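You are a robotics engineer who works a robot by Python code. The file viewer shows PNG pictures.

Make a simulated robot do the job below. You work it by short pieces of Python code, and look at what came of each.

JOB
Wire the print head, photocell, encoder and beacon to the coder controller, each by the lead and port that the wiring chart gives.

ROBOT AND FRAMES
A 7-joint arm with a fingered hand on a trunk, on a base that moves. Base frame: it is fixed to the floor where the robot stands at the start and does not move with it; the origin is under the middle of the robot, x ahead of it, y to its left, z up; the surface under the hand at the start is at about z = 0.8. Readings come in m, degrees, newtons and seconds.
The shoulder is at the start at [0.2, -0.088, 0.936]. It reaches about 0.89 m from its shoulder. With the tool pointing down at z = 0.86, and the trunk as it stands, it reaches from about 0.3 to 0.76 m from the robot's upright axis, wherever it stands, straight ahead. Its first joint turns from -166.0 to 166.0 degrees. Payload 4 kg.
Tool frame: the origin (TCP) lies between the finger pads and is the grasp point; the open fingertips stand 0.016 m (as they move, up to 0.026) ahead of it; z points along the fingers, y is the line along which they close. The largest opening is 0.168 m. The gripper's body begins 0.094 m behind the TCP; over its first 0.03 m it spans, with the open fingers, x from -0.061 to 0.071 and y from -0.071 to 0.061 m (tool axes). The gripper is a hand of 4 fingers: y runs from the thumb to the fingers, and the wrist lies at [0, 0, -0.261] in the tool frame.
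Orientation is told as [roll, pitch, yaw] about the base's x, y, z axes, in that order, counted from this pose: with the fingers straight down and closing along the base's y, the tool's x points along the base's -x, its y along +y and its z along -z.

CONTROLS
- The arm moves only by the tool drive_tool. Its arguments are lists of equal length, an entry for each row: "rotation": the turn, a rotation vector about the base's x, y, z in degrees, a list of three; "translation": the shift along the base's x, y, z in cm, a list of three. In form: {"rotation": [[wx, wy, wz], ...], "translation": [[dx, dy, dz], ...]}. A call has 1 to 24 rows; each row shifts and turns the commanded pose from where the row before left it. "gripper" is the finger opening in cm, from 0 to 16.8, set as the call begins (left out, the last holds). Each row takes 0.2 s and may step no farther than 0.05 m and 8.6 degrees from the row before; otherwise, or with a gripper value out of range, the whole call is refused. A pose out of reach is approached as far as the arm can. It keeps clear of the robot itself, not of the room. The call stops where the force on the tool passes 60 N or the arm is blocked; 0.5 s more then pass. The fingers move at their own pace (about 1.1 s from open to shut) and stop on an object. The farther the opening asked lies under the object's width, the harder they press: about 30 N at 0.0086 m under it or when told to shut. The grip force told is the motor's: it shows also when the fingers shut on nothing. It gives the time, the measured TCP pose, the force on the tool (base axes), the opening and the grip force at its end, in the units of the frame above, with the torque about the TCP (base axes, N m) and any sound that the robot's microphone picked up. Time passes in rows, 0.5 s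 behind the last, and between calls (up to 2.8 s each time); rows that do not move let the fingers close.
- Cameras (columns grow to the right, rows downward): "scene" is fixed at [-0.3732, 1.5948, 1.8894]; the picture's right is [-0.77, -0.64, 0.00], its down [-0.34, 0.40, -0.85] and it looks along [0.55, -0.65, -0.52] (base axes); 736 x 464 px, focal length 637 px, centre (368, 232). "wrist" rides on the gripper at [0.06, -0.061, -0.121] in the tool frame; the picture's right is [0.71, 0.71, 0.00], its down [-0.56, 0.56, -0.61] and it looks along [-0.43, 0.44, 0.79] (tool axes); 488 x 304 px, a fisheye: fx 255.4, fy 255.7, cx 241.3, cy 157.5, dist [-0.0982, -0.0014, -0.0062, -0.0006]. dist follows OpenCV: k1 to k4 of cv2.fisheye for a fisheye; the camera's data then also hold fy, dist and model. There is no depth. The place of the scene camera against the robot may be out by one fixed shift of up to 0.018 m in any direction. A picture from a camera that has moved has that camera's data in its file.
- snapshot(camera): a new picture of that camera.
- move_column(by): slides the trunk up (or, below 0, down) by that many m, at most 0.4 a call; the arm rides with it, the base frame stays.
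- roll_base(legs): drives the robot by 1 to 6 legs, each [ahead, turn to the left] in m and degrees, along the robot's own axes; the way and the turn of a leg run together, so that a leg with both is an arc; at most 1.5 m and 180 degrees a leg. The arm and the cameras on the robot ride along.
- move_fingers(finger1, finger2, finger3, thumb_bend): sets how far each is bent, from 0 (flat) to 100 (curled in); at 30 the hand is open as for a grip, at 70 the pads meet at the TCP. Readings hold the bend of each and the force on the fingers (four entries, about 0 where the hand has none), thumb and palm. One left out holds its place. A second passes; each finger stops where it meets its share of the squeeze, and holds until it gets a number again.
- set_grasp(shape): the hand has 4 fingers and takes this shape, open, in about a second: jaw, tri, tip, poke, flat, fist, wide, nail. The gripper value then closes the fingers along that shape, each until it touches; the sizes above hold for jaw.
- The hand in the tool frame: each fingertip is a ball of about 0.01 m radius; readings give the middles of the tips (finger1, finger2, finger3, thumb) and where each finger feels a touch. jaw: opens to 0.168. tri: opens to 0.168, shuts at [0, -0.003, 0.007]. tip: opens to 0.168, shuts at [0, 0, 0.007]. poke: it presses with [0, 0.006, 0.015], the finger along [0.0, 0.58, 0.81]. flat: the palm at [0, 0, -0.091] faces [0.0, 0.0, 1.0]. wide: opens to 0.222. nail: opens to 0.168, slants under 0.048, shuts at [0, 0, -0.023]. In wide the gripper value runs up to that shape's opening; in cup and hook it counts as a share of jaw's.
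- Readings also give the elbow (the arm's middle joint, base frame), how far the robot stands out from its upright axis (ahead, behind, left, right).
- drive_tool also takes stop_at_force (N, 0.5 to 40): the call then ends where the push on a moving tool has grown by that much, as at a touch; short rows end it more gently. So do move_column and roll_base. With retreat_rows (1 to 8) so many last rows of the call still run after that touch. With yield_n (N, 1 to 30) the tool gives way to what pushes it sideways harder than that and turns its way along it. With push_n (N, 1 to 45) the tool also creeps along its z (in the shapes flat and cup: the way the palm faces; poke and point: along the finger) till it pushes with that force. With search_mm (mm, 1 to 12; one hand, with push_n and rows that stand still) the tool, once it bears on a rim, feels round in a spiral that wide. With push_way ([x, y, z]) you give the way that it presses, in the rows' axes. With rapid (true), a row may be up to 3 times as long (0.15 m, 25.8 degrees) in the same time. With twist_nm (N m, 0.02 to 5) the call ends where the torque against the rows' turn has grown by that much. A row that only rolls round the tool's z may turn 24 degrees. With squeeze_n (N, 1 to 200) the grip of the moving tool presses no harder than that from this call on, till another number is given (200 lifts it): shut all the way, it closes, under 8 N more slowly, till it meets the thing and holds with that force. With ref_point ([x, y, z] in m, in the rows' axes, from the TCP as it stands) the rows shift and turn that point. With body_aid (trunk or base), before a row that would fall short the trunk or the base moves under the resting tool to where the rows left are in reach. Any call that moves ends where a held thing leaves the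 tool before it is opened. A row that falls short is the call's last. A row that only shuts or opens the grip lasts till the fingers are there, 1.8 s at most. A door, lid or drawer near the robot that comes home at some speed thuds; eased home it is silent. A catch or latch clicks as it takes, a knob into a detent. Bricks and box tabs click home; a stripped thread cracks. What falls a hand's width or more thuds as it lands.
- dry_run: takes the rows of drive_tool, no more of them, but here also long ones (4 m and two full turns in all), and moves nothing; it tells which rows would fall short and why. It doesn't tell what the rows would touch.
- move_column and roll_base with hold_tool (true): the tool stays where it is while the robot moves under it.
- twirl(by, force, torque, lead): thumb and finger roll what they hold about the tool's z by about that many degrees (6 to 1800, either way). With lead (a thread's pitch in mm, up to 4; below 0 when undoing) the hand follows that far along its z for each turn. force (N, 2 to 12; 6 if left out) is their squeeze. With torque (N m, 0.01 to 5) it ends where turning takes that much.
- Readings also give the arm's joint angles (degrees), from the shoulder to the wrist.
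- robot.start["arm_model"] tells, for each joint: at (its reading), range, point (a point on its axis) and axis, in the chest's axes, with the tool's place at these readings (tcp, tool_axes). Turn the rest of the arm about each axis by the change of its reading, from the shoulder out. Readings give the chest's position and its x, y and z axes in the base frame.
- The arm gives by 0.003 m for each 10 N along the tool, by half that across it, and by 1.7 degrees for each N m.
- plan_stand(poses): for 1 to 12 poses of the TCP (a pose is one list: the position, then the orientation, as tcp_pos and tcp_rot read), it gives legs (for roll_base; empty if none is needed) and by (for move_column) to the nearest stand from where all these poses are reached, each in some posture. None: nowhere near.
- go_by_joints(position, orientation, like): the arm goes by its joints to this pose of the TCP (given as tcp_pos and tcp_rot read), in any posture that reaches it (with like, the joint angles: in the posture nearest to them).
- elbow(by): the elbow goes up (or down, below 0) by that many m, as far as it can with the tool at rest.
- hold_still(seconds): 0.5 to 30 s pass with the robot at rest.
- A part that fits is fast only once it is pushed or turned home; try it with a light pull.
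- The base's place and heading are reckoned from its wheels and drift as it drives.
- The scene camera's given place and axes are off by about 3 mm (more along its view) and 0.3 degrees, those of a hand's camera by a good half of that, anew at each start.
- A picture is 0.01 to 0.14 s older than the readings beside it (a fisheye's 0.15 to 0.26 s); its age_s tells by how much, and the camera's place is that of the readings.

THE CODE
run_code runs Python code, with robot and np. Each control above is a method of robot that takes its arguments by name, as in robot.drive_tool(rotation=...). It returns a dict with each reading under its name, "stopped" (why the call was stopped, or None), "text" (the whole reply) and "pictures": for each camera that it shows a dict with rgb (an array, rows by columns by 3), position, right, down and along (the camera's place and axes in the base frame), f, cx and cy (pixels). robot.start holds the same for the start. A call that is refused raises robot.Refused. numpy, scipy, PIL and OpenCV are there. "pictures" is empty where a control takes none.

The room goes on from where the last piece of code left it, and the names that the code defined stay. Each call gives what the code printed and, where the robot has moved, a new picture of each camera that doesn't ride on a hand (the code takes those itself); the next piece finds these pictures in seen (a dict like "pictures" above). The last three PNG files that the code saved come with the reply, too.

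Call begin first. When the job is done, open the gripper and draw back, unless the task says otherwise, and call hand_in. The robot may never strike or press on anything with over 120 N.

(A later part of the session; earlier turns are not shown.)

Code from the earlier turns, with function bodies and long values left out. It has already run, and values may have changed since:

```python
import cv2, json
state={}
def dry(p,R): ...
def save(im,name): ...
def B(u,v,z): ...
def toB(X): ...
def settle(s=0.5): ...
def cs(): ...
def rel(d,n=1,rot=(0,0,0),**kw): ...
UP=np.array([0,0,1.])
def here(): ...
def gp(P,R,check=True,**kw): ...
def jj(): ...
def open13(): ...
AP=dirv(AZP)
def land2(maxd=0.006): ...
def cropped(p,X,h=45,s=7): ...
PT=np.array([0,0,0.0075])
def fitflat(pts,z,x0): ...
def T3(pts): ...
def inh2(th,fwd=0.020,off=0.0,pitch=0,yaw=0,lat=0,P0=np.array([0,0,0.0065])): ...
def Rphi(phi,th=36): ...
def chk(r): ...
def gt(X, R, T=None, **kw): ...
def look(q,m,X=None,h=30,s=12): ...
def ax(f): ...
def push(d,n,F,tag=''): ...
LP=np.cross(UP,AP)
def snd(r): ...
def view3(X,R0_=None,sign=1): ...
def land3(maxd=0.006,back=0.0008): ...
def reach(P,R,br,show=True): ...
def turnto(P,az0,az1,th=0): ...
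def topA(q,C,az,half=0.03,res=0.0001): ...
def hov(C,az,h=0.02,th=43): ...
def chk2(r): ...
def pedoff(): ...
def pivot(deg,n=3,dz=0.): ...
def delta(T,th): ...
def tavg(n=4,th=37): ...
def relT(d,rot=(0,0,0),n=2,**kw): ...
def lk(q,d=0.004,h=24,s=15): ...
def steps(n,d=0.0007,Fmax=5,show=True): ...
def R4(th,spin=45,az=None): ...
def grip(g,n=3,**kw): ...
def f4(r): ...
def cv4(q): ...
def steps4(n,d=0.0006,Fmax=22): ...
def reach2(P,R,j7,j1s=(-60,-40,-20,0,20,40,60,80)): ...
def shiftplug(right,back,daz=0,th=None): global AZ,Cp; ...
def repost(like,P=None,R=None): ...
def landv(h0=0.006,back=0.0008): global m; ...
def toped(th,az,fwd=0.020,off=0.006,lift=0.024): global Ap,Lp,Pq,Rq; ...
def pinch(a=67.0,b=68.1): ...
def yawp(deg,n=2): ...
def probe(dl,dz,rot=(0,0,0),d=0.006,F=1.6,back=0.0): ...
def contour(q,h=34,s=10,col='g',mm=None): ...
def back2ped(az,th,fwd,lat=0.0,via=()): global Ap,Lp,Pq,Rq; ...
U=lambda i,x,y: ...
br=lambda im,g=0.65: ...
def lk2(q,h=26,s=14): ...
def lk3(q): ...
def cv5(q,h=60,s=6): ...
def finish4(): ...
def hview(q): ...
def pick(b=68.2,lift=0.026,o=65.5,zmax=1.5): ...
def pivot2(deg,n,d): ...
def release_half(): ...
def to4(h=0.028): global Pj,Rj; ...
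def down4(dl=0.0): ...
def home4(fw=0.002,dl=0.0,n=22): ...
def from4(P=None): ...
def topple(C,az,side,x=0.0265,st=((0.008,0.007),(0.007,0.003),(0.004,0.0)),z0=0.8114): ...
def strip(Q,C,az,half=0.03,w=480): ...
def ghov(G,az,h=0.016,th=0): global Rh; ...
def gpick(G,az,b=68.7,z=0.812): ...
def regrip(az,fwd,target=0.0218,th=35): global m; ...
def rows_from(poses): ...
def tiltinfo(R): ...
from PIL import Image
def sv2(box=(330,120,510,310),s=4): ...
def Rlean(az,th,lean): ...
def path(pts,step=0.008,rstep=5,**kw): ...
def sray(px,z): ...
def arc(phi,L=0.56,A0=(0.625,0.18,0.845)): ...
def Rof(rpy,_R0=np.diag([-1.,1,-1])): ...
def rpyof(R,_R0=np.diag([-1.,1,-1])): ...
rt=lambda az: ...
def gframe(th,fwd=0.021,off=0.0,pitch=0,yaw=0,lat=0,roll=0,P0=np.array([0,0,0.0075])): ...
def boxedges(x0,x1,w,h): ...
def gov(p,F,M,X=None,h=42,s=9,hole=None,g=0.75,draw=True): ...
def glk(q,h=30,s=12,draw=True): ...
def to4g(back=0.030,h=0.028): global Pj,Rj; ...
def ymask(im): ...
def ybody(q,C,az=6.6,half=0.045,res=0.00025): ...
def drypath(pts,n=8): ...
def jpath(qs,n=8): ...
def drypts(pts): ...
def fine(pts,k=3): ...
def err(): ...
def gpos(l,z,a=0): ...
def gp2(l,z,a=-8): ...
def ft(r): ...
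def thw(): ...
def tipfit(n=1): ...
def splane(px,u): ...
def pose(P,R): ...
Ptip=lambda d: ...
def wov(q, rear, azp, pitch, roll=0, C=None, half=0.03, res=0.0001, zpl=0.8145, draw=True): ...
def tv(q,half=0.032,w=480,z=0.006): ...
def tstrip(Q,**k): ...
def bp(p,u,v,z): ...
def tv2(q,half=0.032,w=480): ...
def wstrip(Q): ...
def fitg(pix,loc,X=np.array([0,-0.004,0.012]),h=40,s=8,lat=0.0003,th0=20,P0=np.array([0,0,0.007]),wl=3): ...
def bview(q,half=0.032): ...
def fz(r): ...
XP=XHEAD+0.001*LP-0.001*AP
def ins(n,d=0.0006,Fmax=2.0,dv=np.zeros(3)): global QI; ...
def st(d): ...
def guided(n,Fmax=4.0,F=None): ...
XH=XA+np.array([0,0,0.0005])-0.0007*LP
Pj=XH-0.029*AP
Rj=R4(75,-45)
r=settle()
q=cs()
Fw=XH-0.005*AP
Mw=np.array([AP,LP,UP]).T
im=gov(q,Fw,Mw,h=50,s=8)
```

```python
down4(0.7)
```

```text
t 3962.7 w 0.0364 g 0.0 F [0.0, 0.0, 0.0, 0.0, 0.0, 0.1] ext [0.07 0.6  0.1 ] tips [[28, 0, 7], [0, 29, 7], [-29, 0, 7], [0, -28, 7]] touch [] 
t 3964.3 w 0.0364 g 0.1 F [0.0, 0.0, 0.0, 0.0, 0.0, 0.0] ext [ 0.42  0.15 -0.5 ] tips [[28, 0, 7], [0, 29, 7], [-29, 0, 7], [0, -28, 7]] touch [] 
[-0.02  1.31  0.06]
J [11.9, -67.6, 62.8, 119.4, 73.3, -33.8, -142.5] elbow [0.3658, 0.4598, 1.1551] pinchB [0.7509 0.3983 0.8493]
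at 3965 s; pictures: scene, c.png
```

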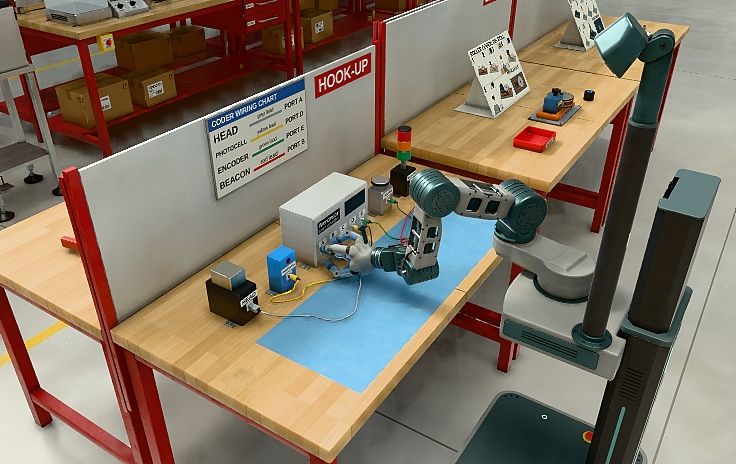

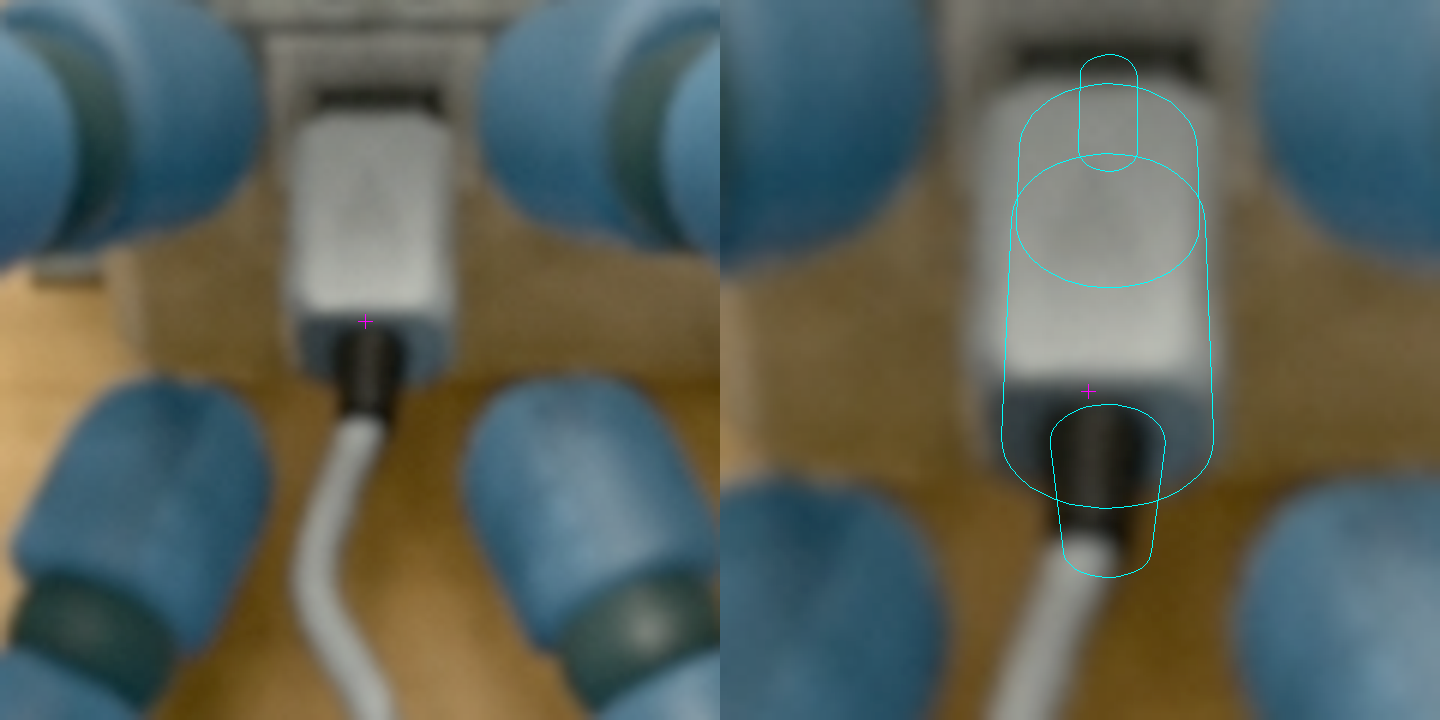

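```python
heard=home4(fw=0.002,dl=-0.3); print(heard)
```

```text
t 3966.6 w 0.0196 g 16.0 F [15.0, 13.1, 13.8, 0.0, 13.6, 0.0] ext [ 0.71 -0.35  0.38] tips [[17, 0, 6], [0, 18, 5], [-17, 1, 6], [0, -16, 6]] touch [[12, 1, 7], [1, 11, 5], [-11, 0, 4], [-1, -11, 7]] 
t 3967.1 w 0.0196 g 16.2 F [15.1, 13.1, 13.7, 0.0, 13.6, 0.0] ext [ 2.17 -0.51  1.53] tips [[17, 0, 6], [0, 18, 5], [-17, 1, 6], [0, -16, 6]] touch [[12, 1, 7], [2, 12, 5], [-11, 1, 5], [-1, -11, 7]] 
0 [-26.2    1.25  -0.03] [ 1.03 -0.63  0.3 ] [15.4, 13.4, 13.9, 0.1, 13.8, 0.1] []
1 [-26.2    1.26  -0.03] [ 0.32 -0.65  1.6 ] [15.3, 13.4, 14.0, 0.0, 13.8, 0.0] []
2 [-26.08   1.44   0.07] [-2.47 -0.4   0.6 ] [15.8, 13.8, 14.0, 0.0, 13.8, 0.1] []
3 [-25.97   1.53   0.17] [-3.81 -0.63  0.4 ] [15.9, 14.2, 14.2, 0.1, 13.8, 0.1] []
4 [-25.77   1.5    0.26] [-5.37 -1.04  0.1 ] [16.1, 14.4, 14.3, 0.0, 14.0, 0.0] []
5 [-24.53   1.76   1.06] [-5.45 -1.63  0.4 ] [16.2, 14.6, 14.6, 0.0, 14.3, 0.0] []
6 [-24.03   1.78   1.04] [-9.19 -0.96 -0.4 ] [16.5, 15.1, 14.7, 0.0, 14.5, 0.0] []
7 [-24.24   1.7    1.24] [-8.56 -1.55  0.5 ] [17.6, 16.3, 15.0, 0.1, 14.9, 0.0] []
8 [-24.25   1.6    1.24] [-7.57 -1.67  2.1 ] [17.3, 16.2, 14.8, 0.0, 14.9, 0.0] []
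9 [-23.73   1.74   1.34] [-11.47  -2.29   0.6 ] [17.4, 16.1, 14.8, 0.1, 14.6, 0.1] []
10 [-22.91   2.65   0.64] [-12.28  -1.48   0.5 ] [17.6, 16.2, 14.9, 0.0, 14.7, 0.0] []
11 [-22.91   2.65   0.74] [-11.72  -1.05   0.3 ] [17.7, 16.0, 14.9, 0.1, 14.6, 0.0] []
12 [-23.36   1.48   0.43] [-13.99  -0.66   0.6 ] [18.1, 16.4, 15.1, 0.0, 15.4, 0.0] []
13 [-23.05   1.54   0.53] [-15.29  -1.41   0.2 ] [18.2, 16.5, 14.8, 0.0, 15.5, 0.0] []
14 [-23.05   1.54   0.53] [-16.4   -1.37   0.6 ] [18.1, 16.4, 14.8, 0.0, 15.5, 0.0] []
15 [-21.76   2.18   0.82] [-17.01  -2.2    0.9 ] [18.4, 16.8, 14.7, 0.1, 15.6, 0.1] []
False
at 3976 s; pictures: scene, c.png
```

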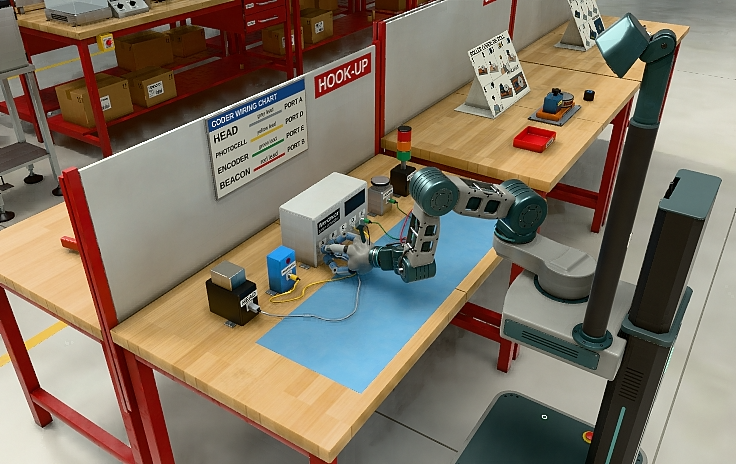

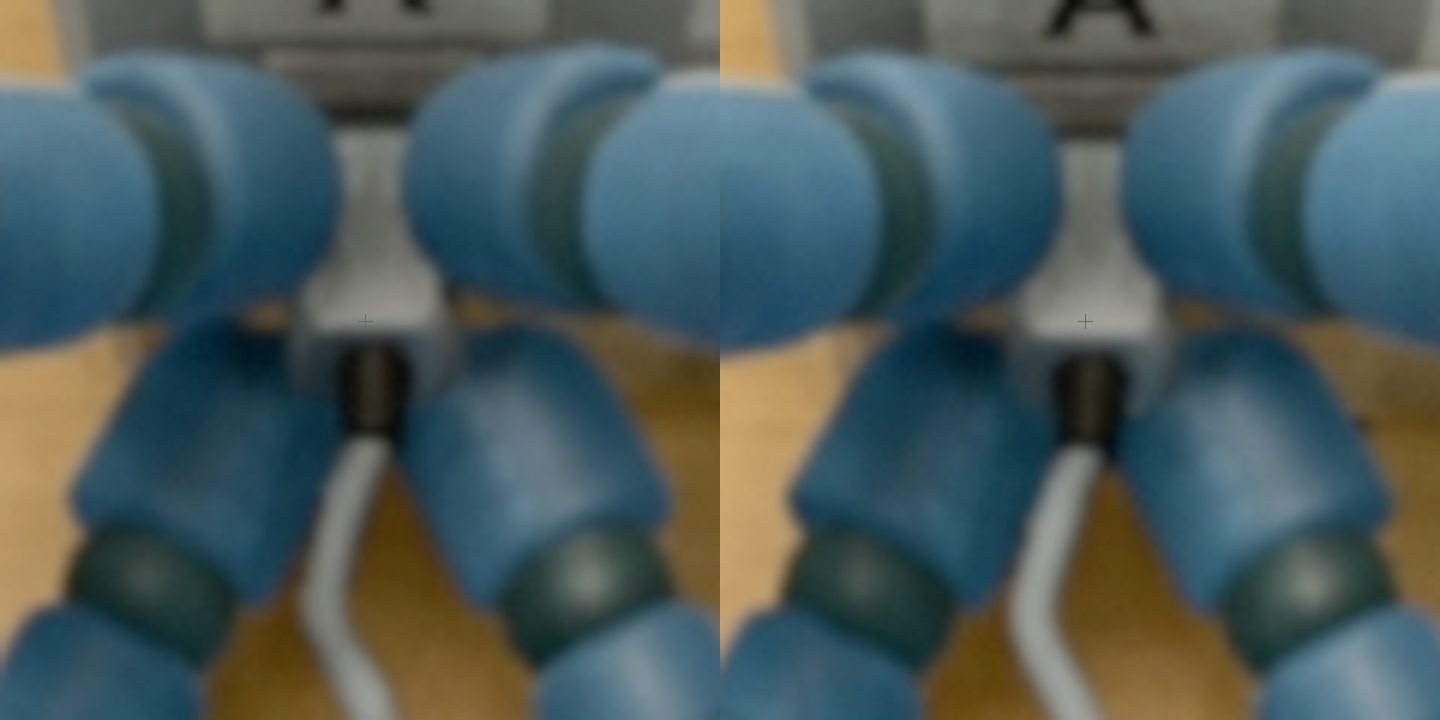

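```python
for i in range(16):
    r=rel(-0.0007*AP,n=1); F=ax(r['force']); print(ax((here()-XH)*1000),F,snd(r))
    if F[0]>-1.0: break
r=grip(3.6); f4(r); r=settle(); qa=cs()
r=rel([0,0,0.05],n=8,stop_at_force=3); f4(r); settle(); qb=cs()
Mw=np.array([AP,LP,UP]).T
save(np.hstack([cv5(qa),gov(qb,XH,Mw,h=40,s=9,draw=False)]),'c.png')
```

```text
[-21.76   2.19   0.83] [-16.29  -1.28   0.3 ] ["joints allow a turn about the tool's z of: [360.0, -30.0]"]
[-21.85   2.21   0.84] [-13.58  -1.42   0.6 ] ["joints allow a turn about the tool's z of: [360.0, -30.0]"]
[-21.85   2.21   0.84] [-12.91  -1.71   0.  ] ["joints allow a turn about the tool's z of: [360.0, -30.0]"]
[-21.97   2.12   0.84] [-9.74 -0.49  0.6 ] ["joints allow a turn about the tool's z of: [360.0, -30.0]"]
[-21.96   2.16   0.85] [-9.2  -1.87 -0.3 ] ["joints allow a turn about the tool's z of: [360.0, -30.0]"]
[-21.97   2.06   0.85] [-6.5  -0.39  0.  ] ["joints allow a turn about the tool's z of: [360.0, -30.0]"]
[-22.07   2.07   0.85] [-7.07 -0.12  0.7 ] ["joints allow a turn about the tool's z of: [360.0, -30.0]"]
[-22.27   2.09   0.76] [-3.82  0.08  1.  ] ["joints allow a turn about the tool's z of: [360.0, -30.0]"]
[-22.27   2.09   0.76] [-3.87 -0.32  0.1 ] ["joints allow a turn about the tool's z of: [360.0, -30.0]"]
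[-22.58   1.17   0.46] [-0.51 -0.84  0.5 ] ["joints allow a turn about the tool's z of: [360.0, -30.0]"]
t 3984.0 w 0.0363 g 0.0 F [0.1, 0.0, 0.0, 0.0, 0.1, 0.0] ext [-0.21 -0.04 -0.13] tips [[27, -1, 7], [1, 26, 6], [-27, 0, 6], [0, -27, 7]] touch [] 
t 3987.0 w 0.0363 g 0.1 F [0.0, 0.1, 0.0, 0.1, 0.0, 0.1] ext [-0.05  0.41  0.4 ] tips [[27, -1, 7], [1, 26, 6], [-27, 0, 6], [0, -27, 7]] touch []
at 3988 s; pictures: scene, c.png
```

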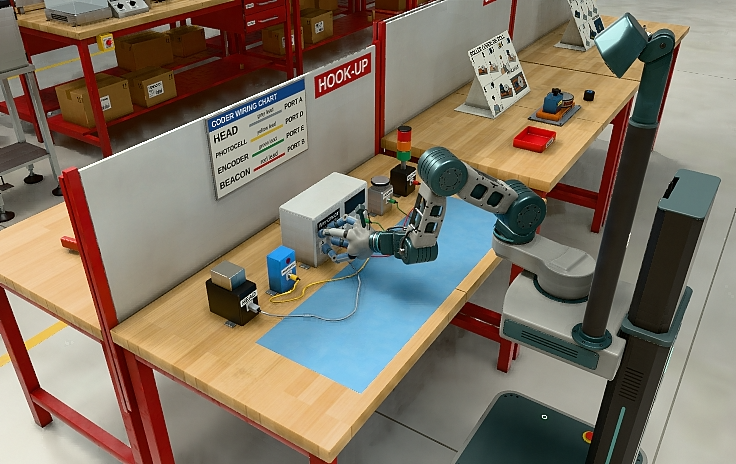

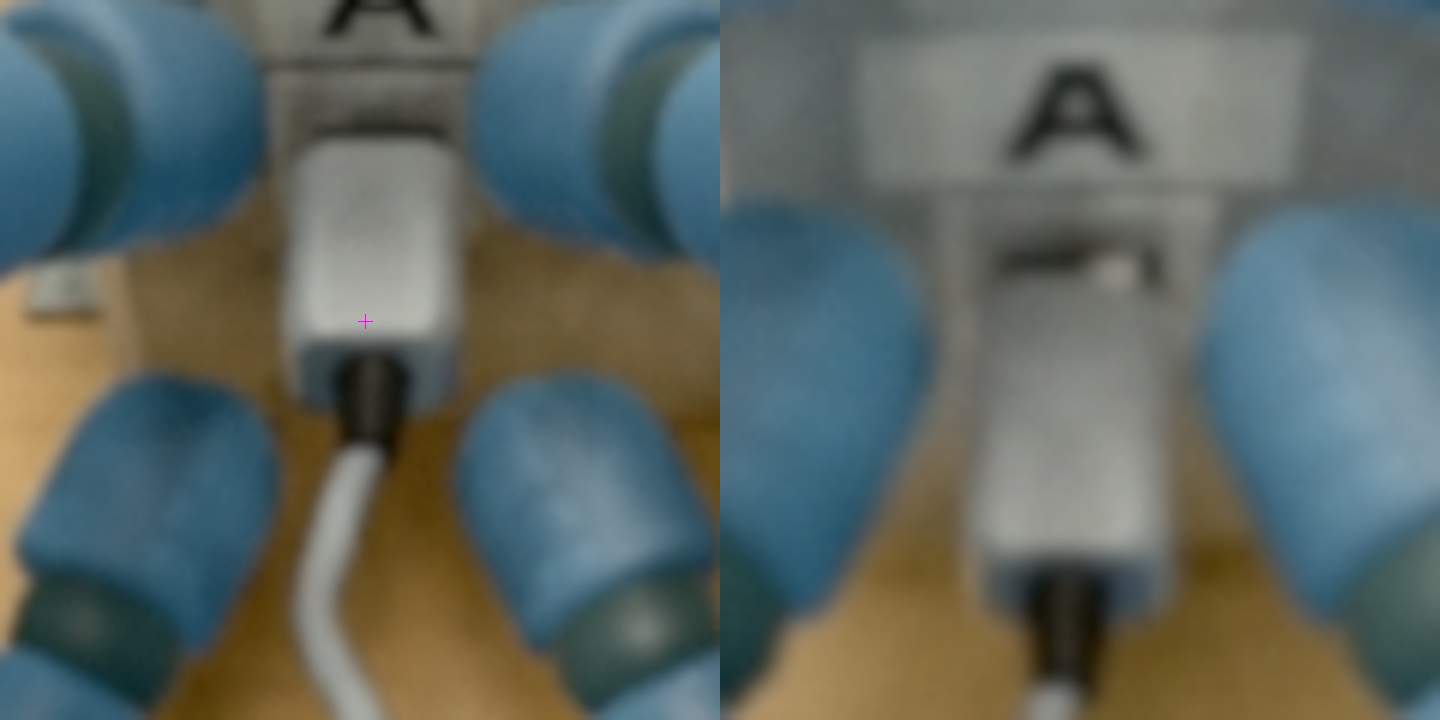

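```python
print(XP, toB(XP), toB(XH))
```

```text
[0.688  0.7966 0.8497] [0.775  0.7123 0.8497] [0.78   0.3973 0.8492]
at 3988 s; pictures: none, as the robot has not moved
```

```python
qA1=qb
r=rel(-0.002*AP-0.0005*LP,n=1)
r=rel([0,0,-0.05],n=16,stop_at_force=2.5); f4(r); r=settle(); print(ax((here()-XH)*1000)); qa=cs()
save(cv5(qa),'c.png')
```

```text
t 3991.6 w 0.0363 g 0.0 F [0.0, 0.0, 0.1, 0.1, 0.0, 0.1] ext [ 0.29  0.67 -0.1 ] tips [[27, -1, 7], [1, 26, 6], [-27, 0, 6], [0, -27, 7]] touch [] 
[-24.19   0.5    1.25]
at 3992 s; pictures: scene, c.png
```

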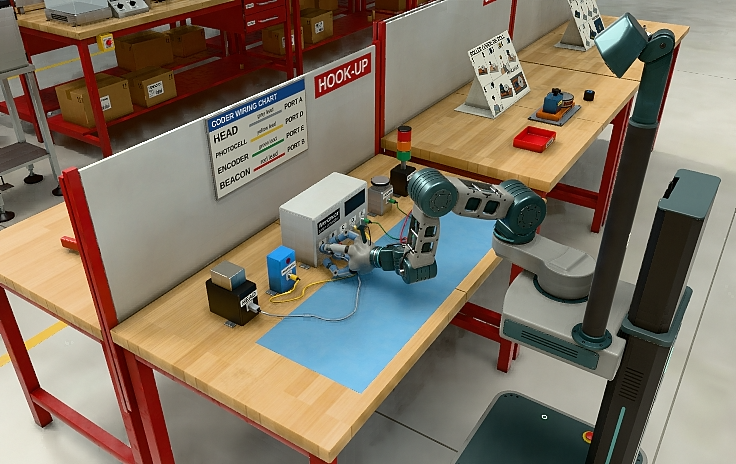

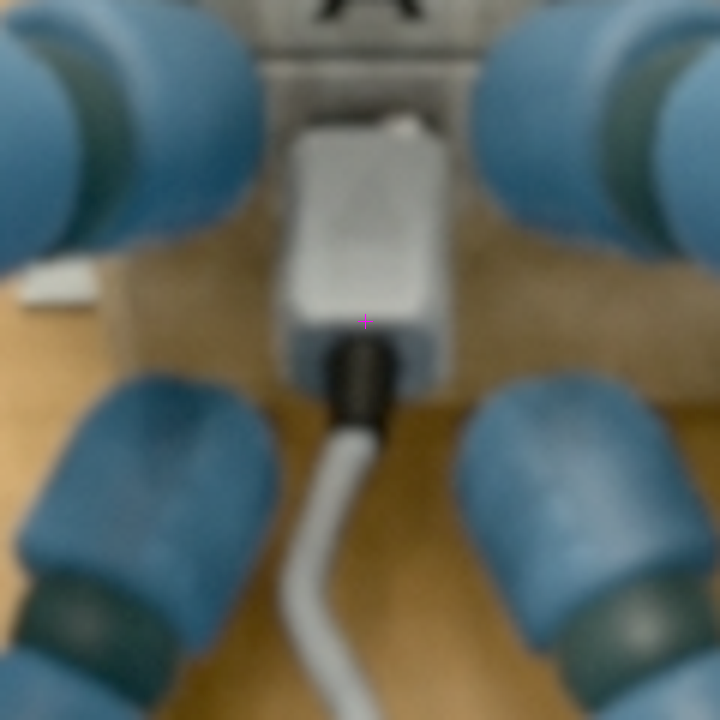

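```python
r=grip(0.6,squeeze_n=18); f4(r); r=settle(); f4(r); qa=cs(); heard=False
F=ax(r['mean force'])
for i in range(26):
    dl=float(np.clip(F[1]*0.15,-0.3,0.3)) if abs(F[1])>0.6 else 0; dz=float(np.clip(F[2]*0.15,-0.3,0.3)) if abs(F[2])>0.7 else 0
    r=rel(0.0007*AP+dl/1000*LP+np.array([0,0,dz/1000]),n=1); F=ax(r['force']); s=[x for x in snd(r) if not x.startswith('joints allow')]
    print(i,ax((here()-XH)*1000),F,r['moment'],r['finger forces'],s)
    if any('snap' in x or 'click' in x for x in s): heard=True; break
    if abs(F[0])>23 or r['stopped']: break
qb=cs(); save(np.hstack([cv5(qa),cv5(qb)]),'c.png'); print(heard)
```

```text
t 3993.4 w 0.0173 g 17.7 F [16.5, 15.9, 15.7, 0.0, 17.6, 0.0] ext [ 0.5  -0.06  0.74] tips [[17, -1, 6], [-1, 17, 6], [-18, 0, 6], [0, -17, 6]] touch [[10, 1, 8], [1, 12, 5], [-12, 0, 5], [-1, -10, 8]] 
t 3993.9 w 0.0173 g 18.4 F [16.6, 15.7, 15.7, 0.0, 17.5, 0.0] ext [ 2.18 -0.26  2.64] tips [[17, -1, 6], [-1, 17, 6], [-18, 0, 6], [0, -17, 6]] touch [[11, 1, 9], [1, 12, 5], [-12, 0, 4], [-1, -11, 7]] 
0 [-25.24   0.84   1.38] [0.63 0.22 0.9 ] [0.05, -0.09, -0.03] [16.7, 16.2, 16.0, 0.0, 17.4, 0.0] []
1 [-25.24   0.84   1.38] [ 0.73 -0.6   2.  ] [0.02, -0.11, -0.01] [14.4, 13.7, 13.7, 0.0, 14.2, 0.0] []
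2 [-24.95   0.79   1.46] [-3.98 -0.41  1.4 ] [0.02, -0.08, 0.0] [15.5, 14.6, 14.5, 0.1, 14.1, 0.1] []
3 [-23.51   1.02   1.47] [-3.63 -0.05  0.8 ] [0.05, -0.12, -0.04] [18.0, 17.5, 17.2, 0.1, 17.3, 0.0] []
4 [-23.3    1.08   1.55] [-4.89 -1.2   0.6 ] [0.03, -0.1, -0.01] [18.5, 17.7, 17.5, 0.0, 17.5, 0.0] []
5 [-23.3    1.08   1.65] [-5.85 -0.88  0.9 ] [0.03, -0.05, 0.0] [18.6, 17.7, 17.4, 0.1, 17.5, 0.0] []
6 [-23.11   1.05   1.74] [-9.7  -0.19  0.4 ] [0.05, -0.06, -0.04] [19.2, 18.1, 17.7, 0.0, 17.9, 0.0] []
7 [-23.1    1.14   1.74] [-9.54 -1.32  0.7 ] [0.04, -0.06, -0.06] [19.2, 18.1, 17.7, 0.0, 17.8, 0.0] []
8 [-23.     1.15   1.84] [-11.01  -1.04   0.3 ] [0.1, -0.04, -0.01] [19.2, 18.3, 17.9, 0.0, 18.1, 0.0] []
9 [-22.87   0.52   0.64] [-13.15  -0.37  -1.  ] [0.05, -0.05, -0.06] [19.5, 18.5, 18.0, 0.1, 18.3, 0.0] []
10 [-22.86   0.64   0.74] [-12.23  -0.28   0.  ] [0.05, -0.05, -0.02] [19.5, 18.2, 18.0, 0.0, 18.0, 0.0] []
11 [-22.64   0.81   0.84] [-15.21  -1.52  -0.5 ] [0.07, -0.04, -0.03] [19.5, 18.8, 18.4, 0.0, 17.8, 0.0] []
12 [-22.52   0.89   0.64] [-14.59  -1.4    1.  ] [0.07, -0.09, -0.07] [20.2, 18.4, 18.1, 0.0, 18.0, 0.0] []
13 [-20.74  -0.14   3.25] [-16.34  -0.87   0.4 ] [0.04, -0.07, -0.05] [20.1, 18.6, 18.4, 0.0, 18.0, 0.1] []
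14 [-20.24  -0.2    3.34] [-16.71  -1.43   0.6 ] [0.08, -0.05, -0.08] [20.0, 18.7, 18.6, 0.0, 18.1, 0.1] []
15 [-19.51   0.01   2.14] [-17.12   0.13  -0.2 ] [0.08, -0.03, 0.0] [19.7, 18.7, 18.6, 0.1, 18.0, 0.1] []
16 [-19.31  -0.     2.14] [-16.09  -0.5    1.3 ] [0.09, -0.01, -0.01] [19.7, 18.7, 18.7, 0.0, 18.1, 0.0] []
17 [-18.77   0.33   1.74] [-16.82  -0.71  -0.6 ] [0.06, -0.03, 0.05] [19.4, 18.6, 18.4, 0.0, 17.6, 0.0] ['heard: snap']
True
at 4001 s; pictures: scene, c.png
```

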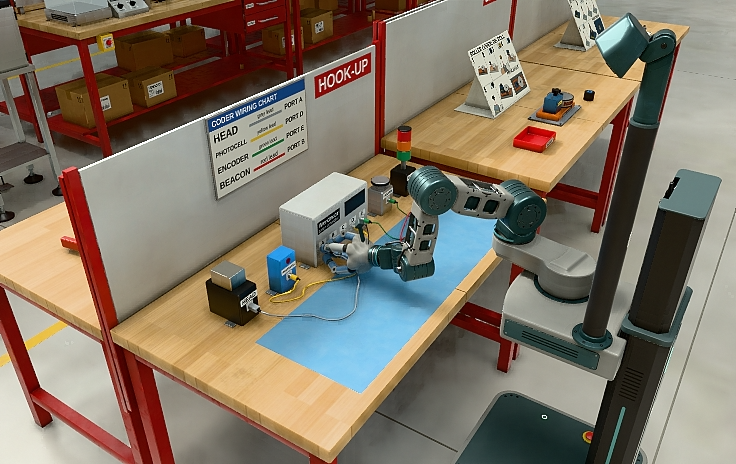

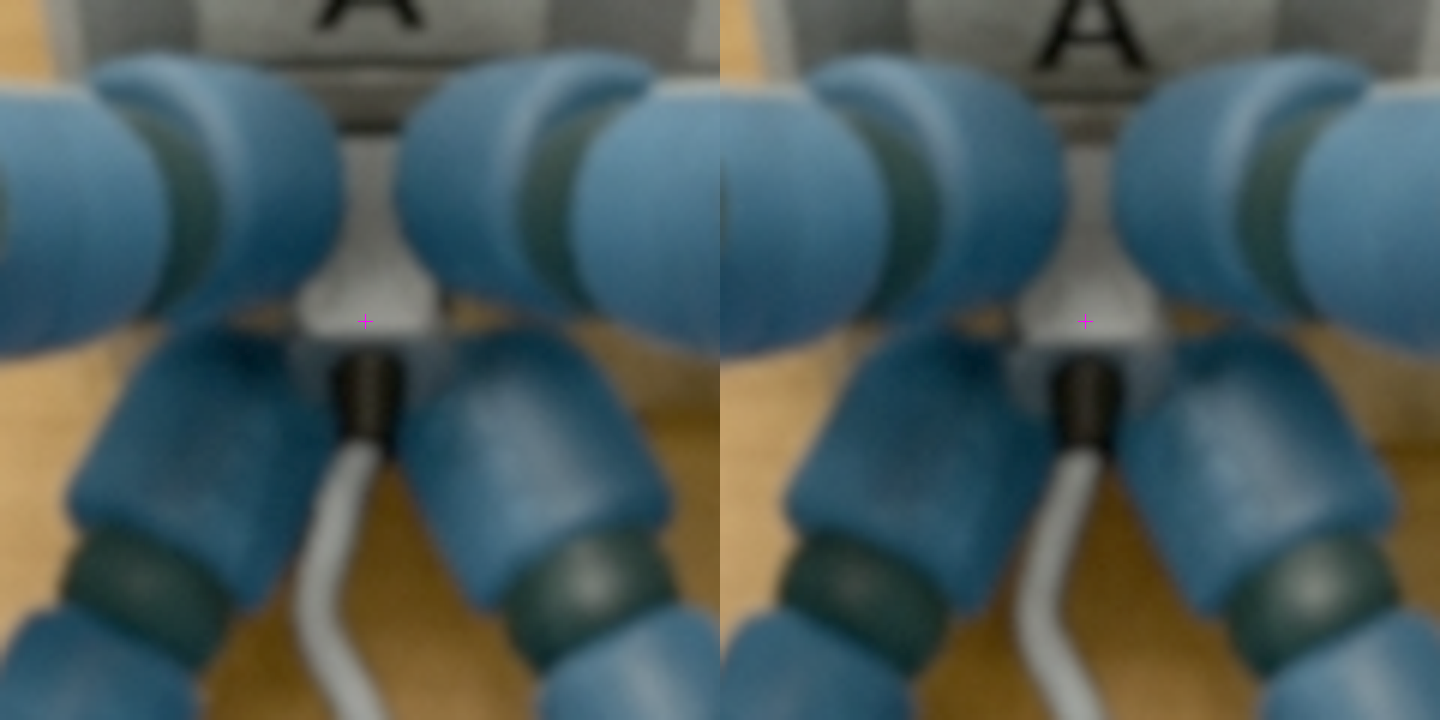

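```python
r=steps4(6,Fmax=20)
for i in range(20):
    r=rel(-0.0007*AP,n=1); F=ax(r['force'])
    if F[0]>-1.0: break
print('unloaded',ax((here()-XH)*1000),F)
for i in range(7):
    r=rel(-0.0005*AP,n=1); F=ax(r['force']); print('pull',ax((here()-XH)*1000),F,[x for x in snd(r) if not x.startswith('joints allow')])
    if F[0]>3.0: break
r=settle(); print('mean',ax(r['mean force']),ax((here()-XH)*1000))
r=rel(0.0015*AP,n=1); print(ax(r['force'])); r=grip(3.6); f4(r)
r=rel(-0.006*AP,n=2); settle(); qa=cs()
r=rel([0,0,0.05],n=8,stop_at_force=3); f4(r); settle(); qb=cs()
save(np.hstack([cv5(qa),gov(qb,XH,Mw,h=40,s=9,draw=False)]),'c.png')
```

```text
0 [-18.67   0.33   1.73] [-17.3   -0.55  -0.1 ] [19.5, 18.7, 18.7, 0.0, 18.0, 0.1] []
1 [-18.57   0.33   1.73] [-19.72  -0.55   0.3 ] [19.2, 19.0, 18.5, 0.1, 18.9, 0.0] []
2 [-18.47   0.3    1.73] [-19.3  -0.4  -0.4] [19.1, 18.6, 18.4, 0.1, 19.3, 0.0] []
3 [-18.36   0.38   1.72] [-21.86  -2.3   -0.2 ] [19.7, 19.1, 18.4, 0.1, 19.5, 0.0] []
unloaded [-19.08   0.18   1.57] [ 0.71  0.82 -0.4 ]
pull [-19.21   0.     1.57] [0.1  2.41 0.7 ] []
pull [-19.31  -0.01   1.56] [1.33 1.75 0.8 ] []
pull [-19.32  -0.12   1.56] [3.72 2.36 0.6 ] []
mean [4.05 3.   0.4 ] [-19.32  -0.11   1.56]
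[-2.13  2.28  0.2 ]
t 4010.5 w 0.0356 g 0.1 F [0.0, 0.1, 0.0, 0.0, 0.1, 0.1] ext [-0.59  0.6   0.12] tips [[28, 0, 7], [0, 26, 6], [-29, 0, 7], [0, -28, 7]] touch [] 
t 4014.2 w 0.0356 g 0.0 F [0.0, 0.1, 0.0, 0.0, 0.1, 0.1] ext [-0.47  0.26  0.7 ] tips [[28, 0, 7], [0, 26, 6], [-29, 0, 7], [0, -28, 7]] touch []
at 4015 s; pictures: scene, c.png
```

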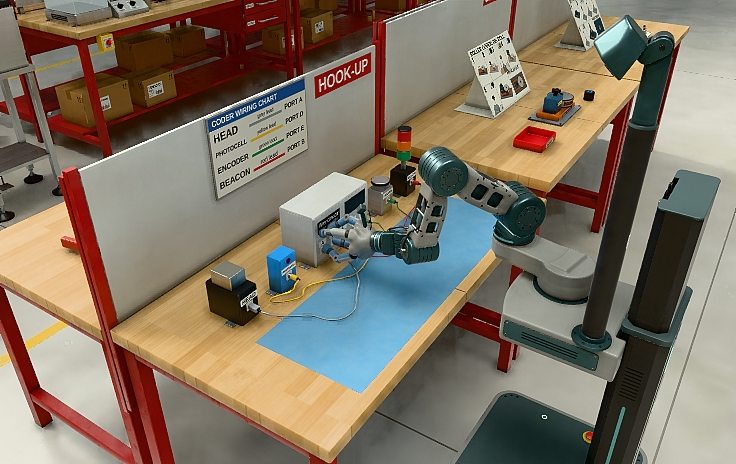

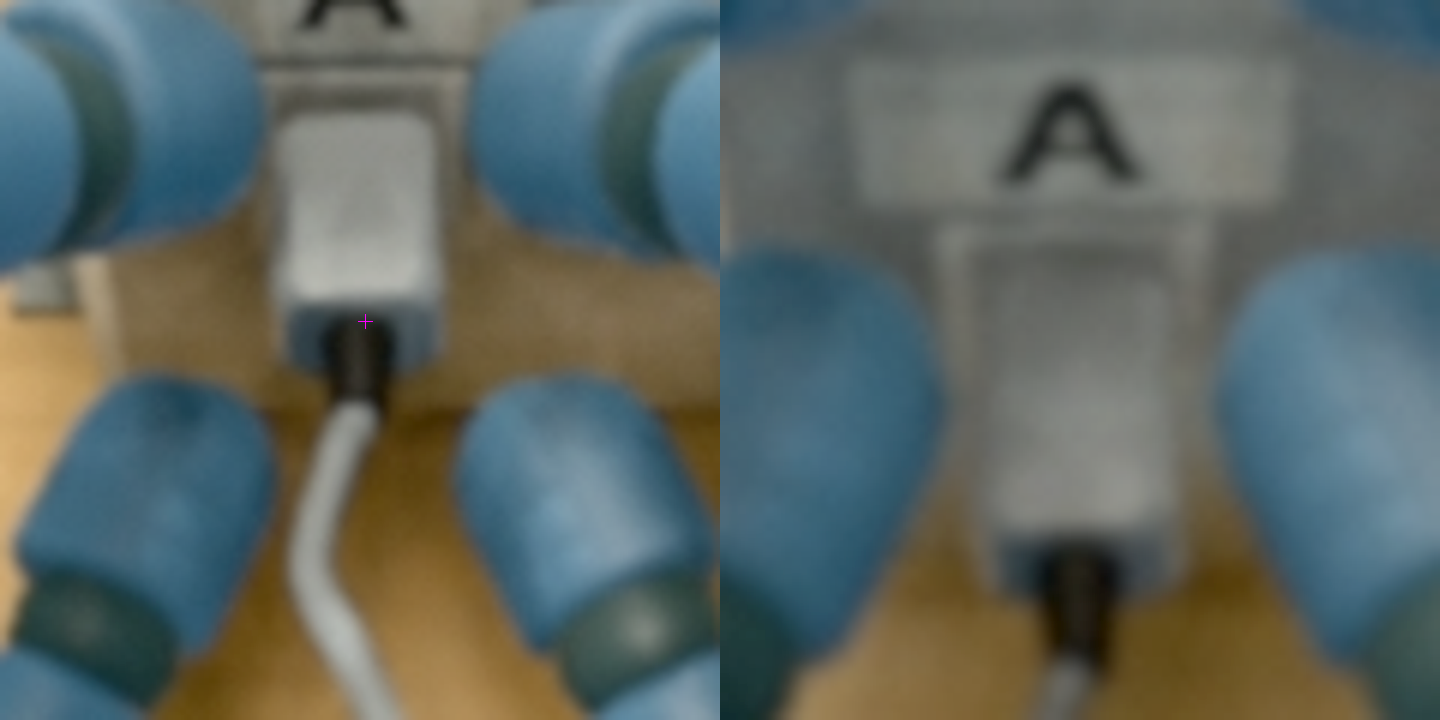

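```python
gp(XH-0.09*AP+[0,0,0.12],Rj,step=0.03); jj()
r=grip(12.0,squeeze_n=200); settle()
Rv=R4(60,-45)
QV={}
for v in (0.70,0.56,0.36,0.24,0.10,-0.03):
    P=B(0.69,v,0.965)
    t=dry(P-Rv@PT,Rv)
    print(v,t[:90].replace('\n',' | '))
q=cs(); save(br(q['rgb'],0.8),'c.png')
```

```text
J [10.9, -77.7, 31.2, 142.0, 71.1, -20.6, -148.2] elbow [0.2975, 0.4029, 1.271] pinchB [0.6933 0.3965 0.9696]
0.7 would fall short: row 6, 7, 8 (row 6: joint 7 at its end (1 is at the shoulder); short by 
0.56 would fall short: row 5 (row 5: joint 7 at its end (1 is at the shoulder); short by 0.029 
0.36 would fall short: row 2 (row 2: joint 7 at its end (1 is at the shoulder); short by 0.007 
0.24 would fall short: row 3, 4 (row 3: joint 4, 7 at its end (1 is at the shoulder); short by 
0.1 would fall short: row 4, 5, 6, 7, 8 (row 4: joint 4, 7 at its end (1 is at the shoulder); 
-0.03 would fall short: row 5, 6, 7, 8, 9, 10, 11 (row 5: joint 4, 7 at its end (1 is at the sho
at 4018 s; pictures: scene, c.png
```

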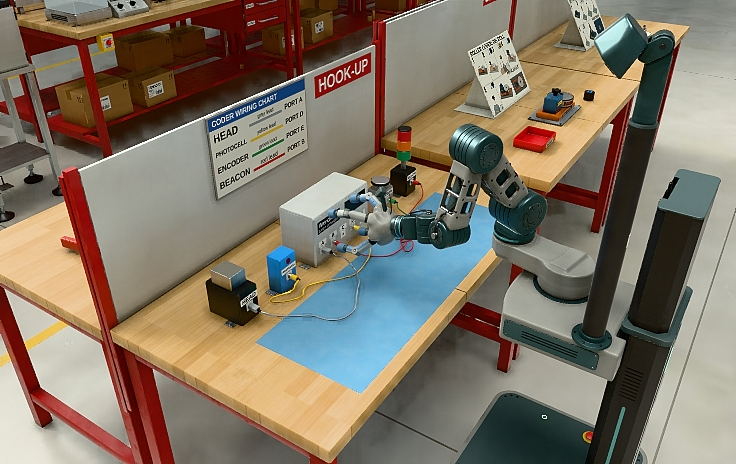

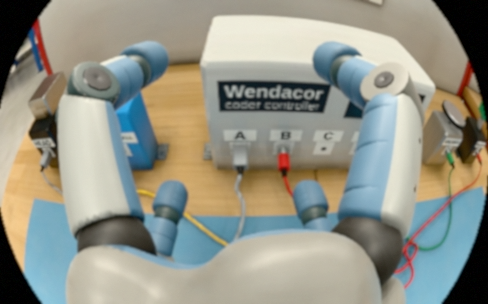

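```python
for th,sp in ((40,0),(40,20),(35,45)):
    Rv=R4(th,sp)
    P=B(0.67,0.40,0.97); print(th,sp,dry(P-Rv@PT,Rv)[:100].replace('\n',' | '))
Rv=R4(40,15)
gp(B(0.67,0.40,0.97),Rv,rstep=7); jj()
for v in (0.72,0.56,0.30,0.14,0.02):
    P=B(0.67,v,0.97); print(v,dry(P-Rv@PT,Rv)[:100].replace('\n',' | '))
settle(); q=cs(); save(br(q['rgb'],0.8),'c.png')
```

```text
40 0 every row is in reach | fingertips at the last pose, as now bent (base frame): [[0.626, 0.405, 0.97], 
40 20 every row is in reach | fingertips at the last pose, as now bent (base frame): [[0.607, 0.407, 0.955],
35 45 every row is in reach | fingertips at the last pose, as now bent (base frame): [[0.583, 0.421, 0.942],
J [16.7, -66.8, 5.9, 122.9, 31.6, 19.9, -134.8] elbow [0.2839, 0.2786, 1.3206] pinchB [0.6673 0.3998 0.9685]
0.72 every row is in reach | fingertips at the last pose, as now bent (base frame): [[0.578, 0.725, 0.96], 
0.56 every row is in reach | fingertips at the last pose, as now bent (base frame): [[0.596, 0.566, 0.96], 
0.3 every row is in reach | fingertips at the last pose, as now bent (base frame): [[0.626, 0.307, 0.96], 
0.14 every row is in reach | fingertips at the last pose, as now bent (base frame): [[0.644, 0.149, 0.96], 
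0.02 every row is in reach | fingertips at the last pose, as now bent (base frame): [[0.658, 0.029, 0.959],
at 4021 s; pictures: scene, c.png
```

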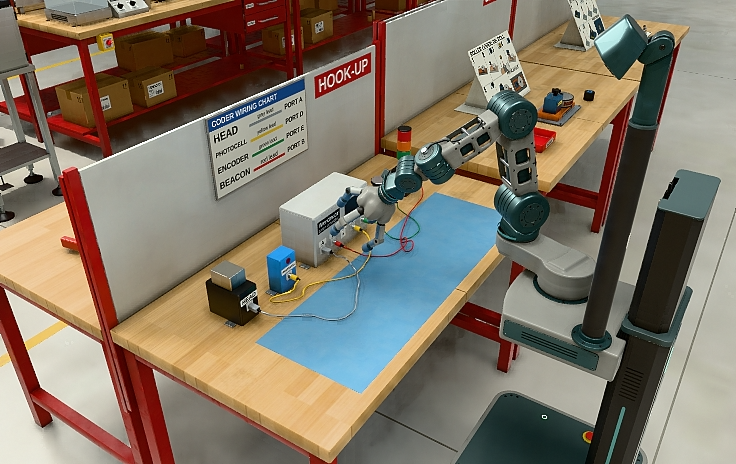

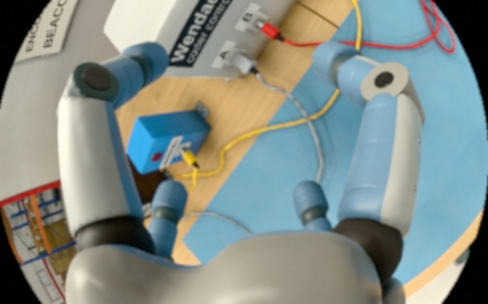

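```python
ims=[]
for v in (0.62,0.48,0.28,0.17,0.04,-0.06):
    try:
        gp(B(0.67,v,0.965),Rv,step=0.035); settle(0.6); q=cs(); QV[v]=q
        ims.append(cv2.resize(br(q['rgb'],0.85)[0:260,70:420],None,fx=1.7,fy=1.7,interpolation=cv2.INTER_CUBIC))
    except RuntimeError as e: print(v,e)
while len(ims)%3: ims.append(np.zeros_like(ims[0]))
save(np.vstack([np.hstack(ims[i:i+3]) for i in range(0,len(ims),3)]),'c.png'); jj()
```

```text
J [125.6, -103.5, 50.3, 56.4, -17.2, 34.3, -172.6] elbow [0.2249, 0.0514, 1.2182] pinchB [ 0.6692 -0.0602  0.9668]
at 4034 s; pictures: scene, c.png
```

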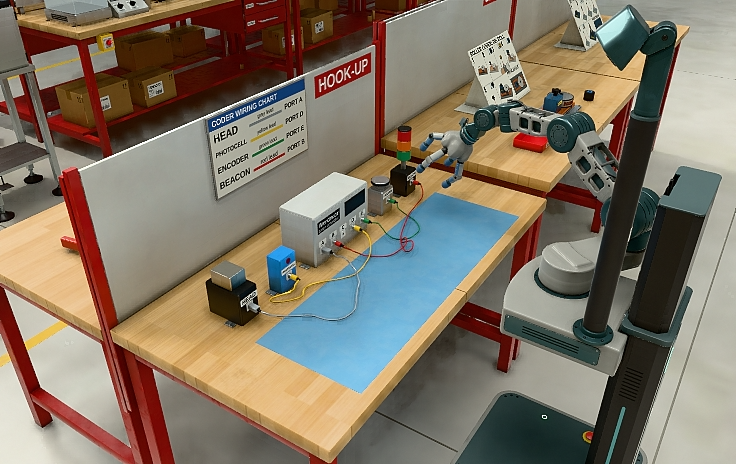

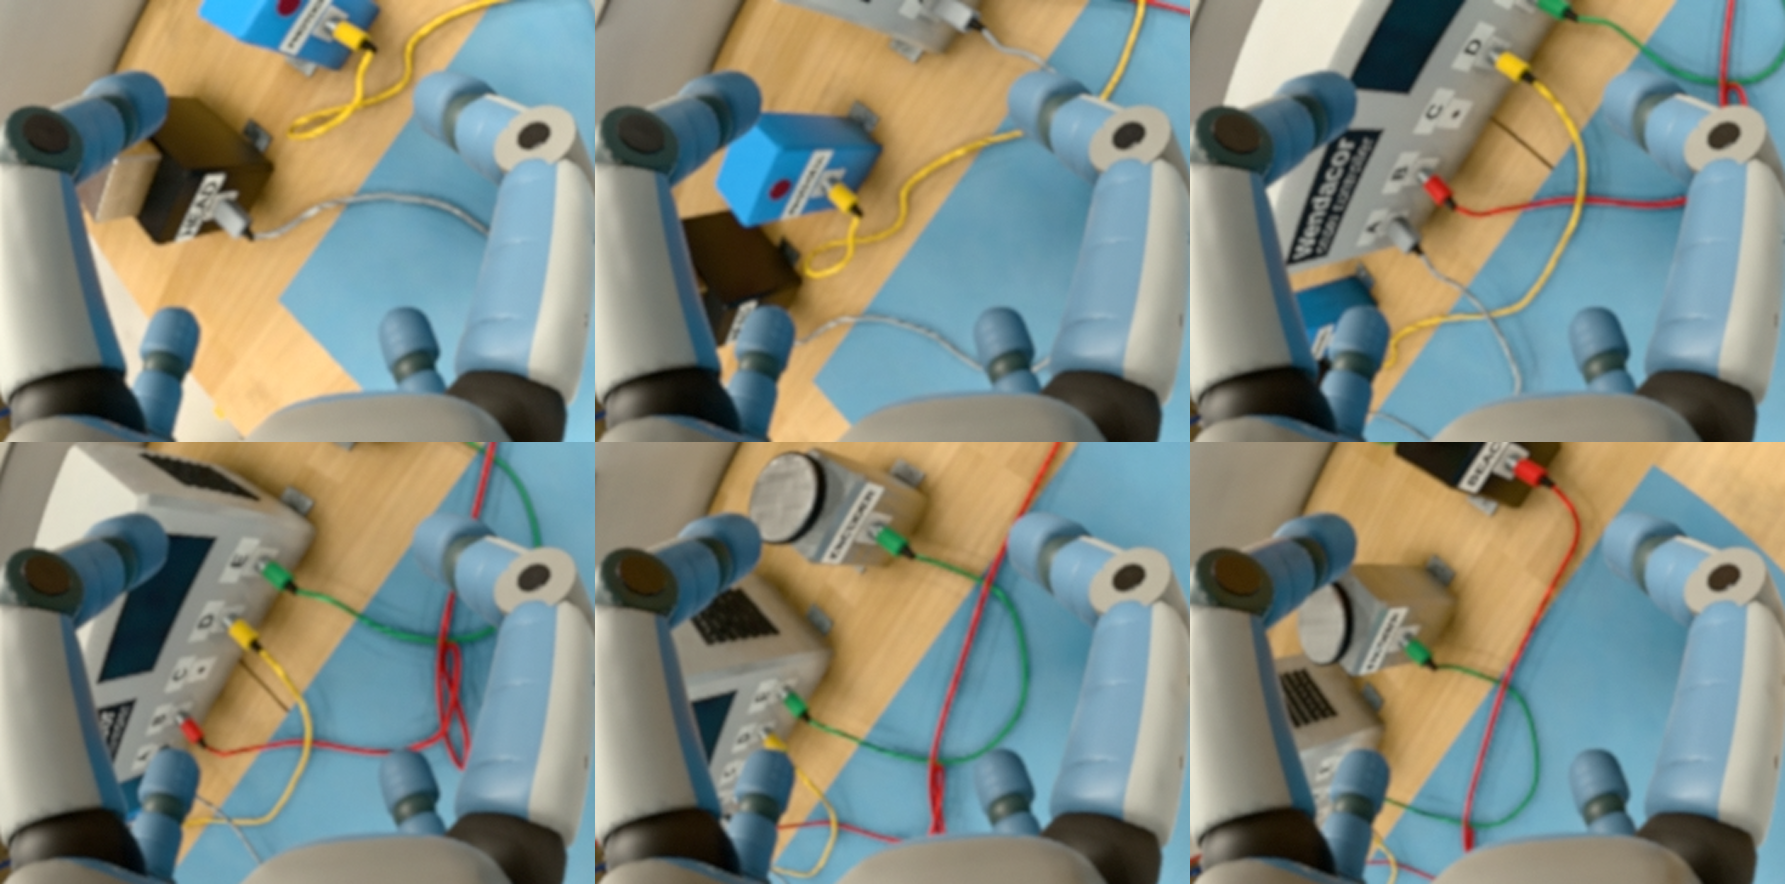

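```python
def cr(v,x,y,h=24,s=8):
    im=br(QV[v]['rgb'],0.8); x=int(x/1.7+70); y=int(y/1.7); y=max(y,h)
    return np.array(Image.fromarray(im[y-h:y+h,x-h:x+h]).resize((2*h*s,2*h*s),Image.LANCZOS))
A_=[cr(0.62,225,212),cr(0.62,345,38),cr(0.04,885-595,535-442),cr(-0.06,1520-1190,470-442)]
B_=[cr(0.28,1400-1190,230),cr(0.28,1505-1190,65),cr(0.17,272,572-442),cr(0.28,1432-1190,188)]
save(np.vstack([np.hstack(A_),np.hstack(B_)]),'c.png')
gp(B(0.62,0.02,1.04),Rv,step=0.03); r=grip(16.8); r=settle(1.0); f4(r); jj()
s0=robot.start['pictures']['scene']['rgb']; s1=robot.snapshot(camera='scene')['pictures']['scene']['rgb']
box=(180,70,480,400)
z=lambda a:np.array(Image.fromarray(a).crop(box).resize((900,990),Image.LANCZOS))
save(np.hstack([z(s0),z(s1)]),'d.png')
```

```text
t 4037.8 w 0.1674 g 0.1 F [0.2, 0.0, 0.0, 0.1, 0.0, 0.1] ext [ 0.03  0.16 -0.07] tips [[94, 0, 7], [0, 93, 6], [-94, 0, 7], [0, -94, 6]] touch [] 
J [134.1, -118.9, 33.6, 70.8, -12.3, 36.0, -169.7] elbow [0.1577, 0.0953, 1.2808] pinchB [0.6199 0.0205 1.0391]
at 4038 s; pictures: scene, c.png, d.png
```

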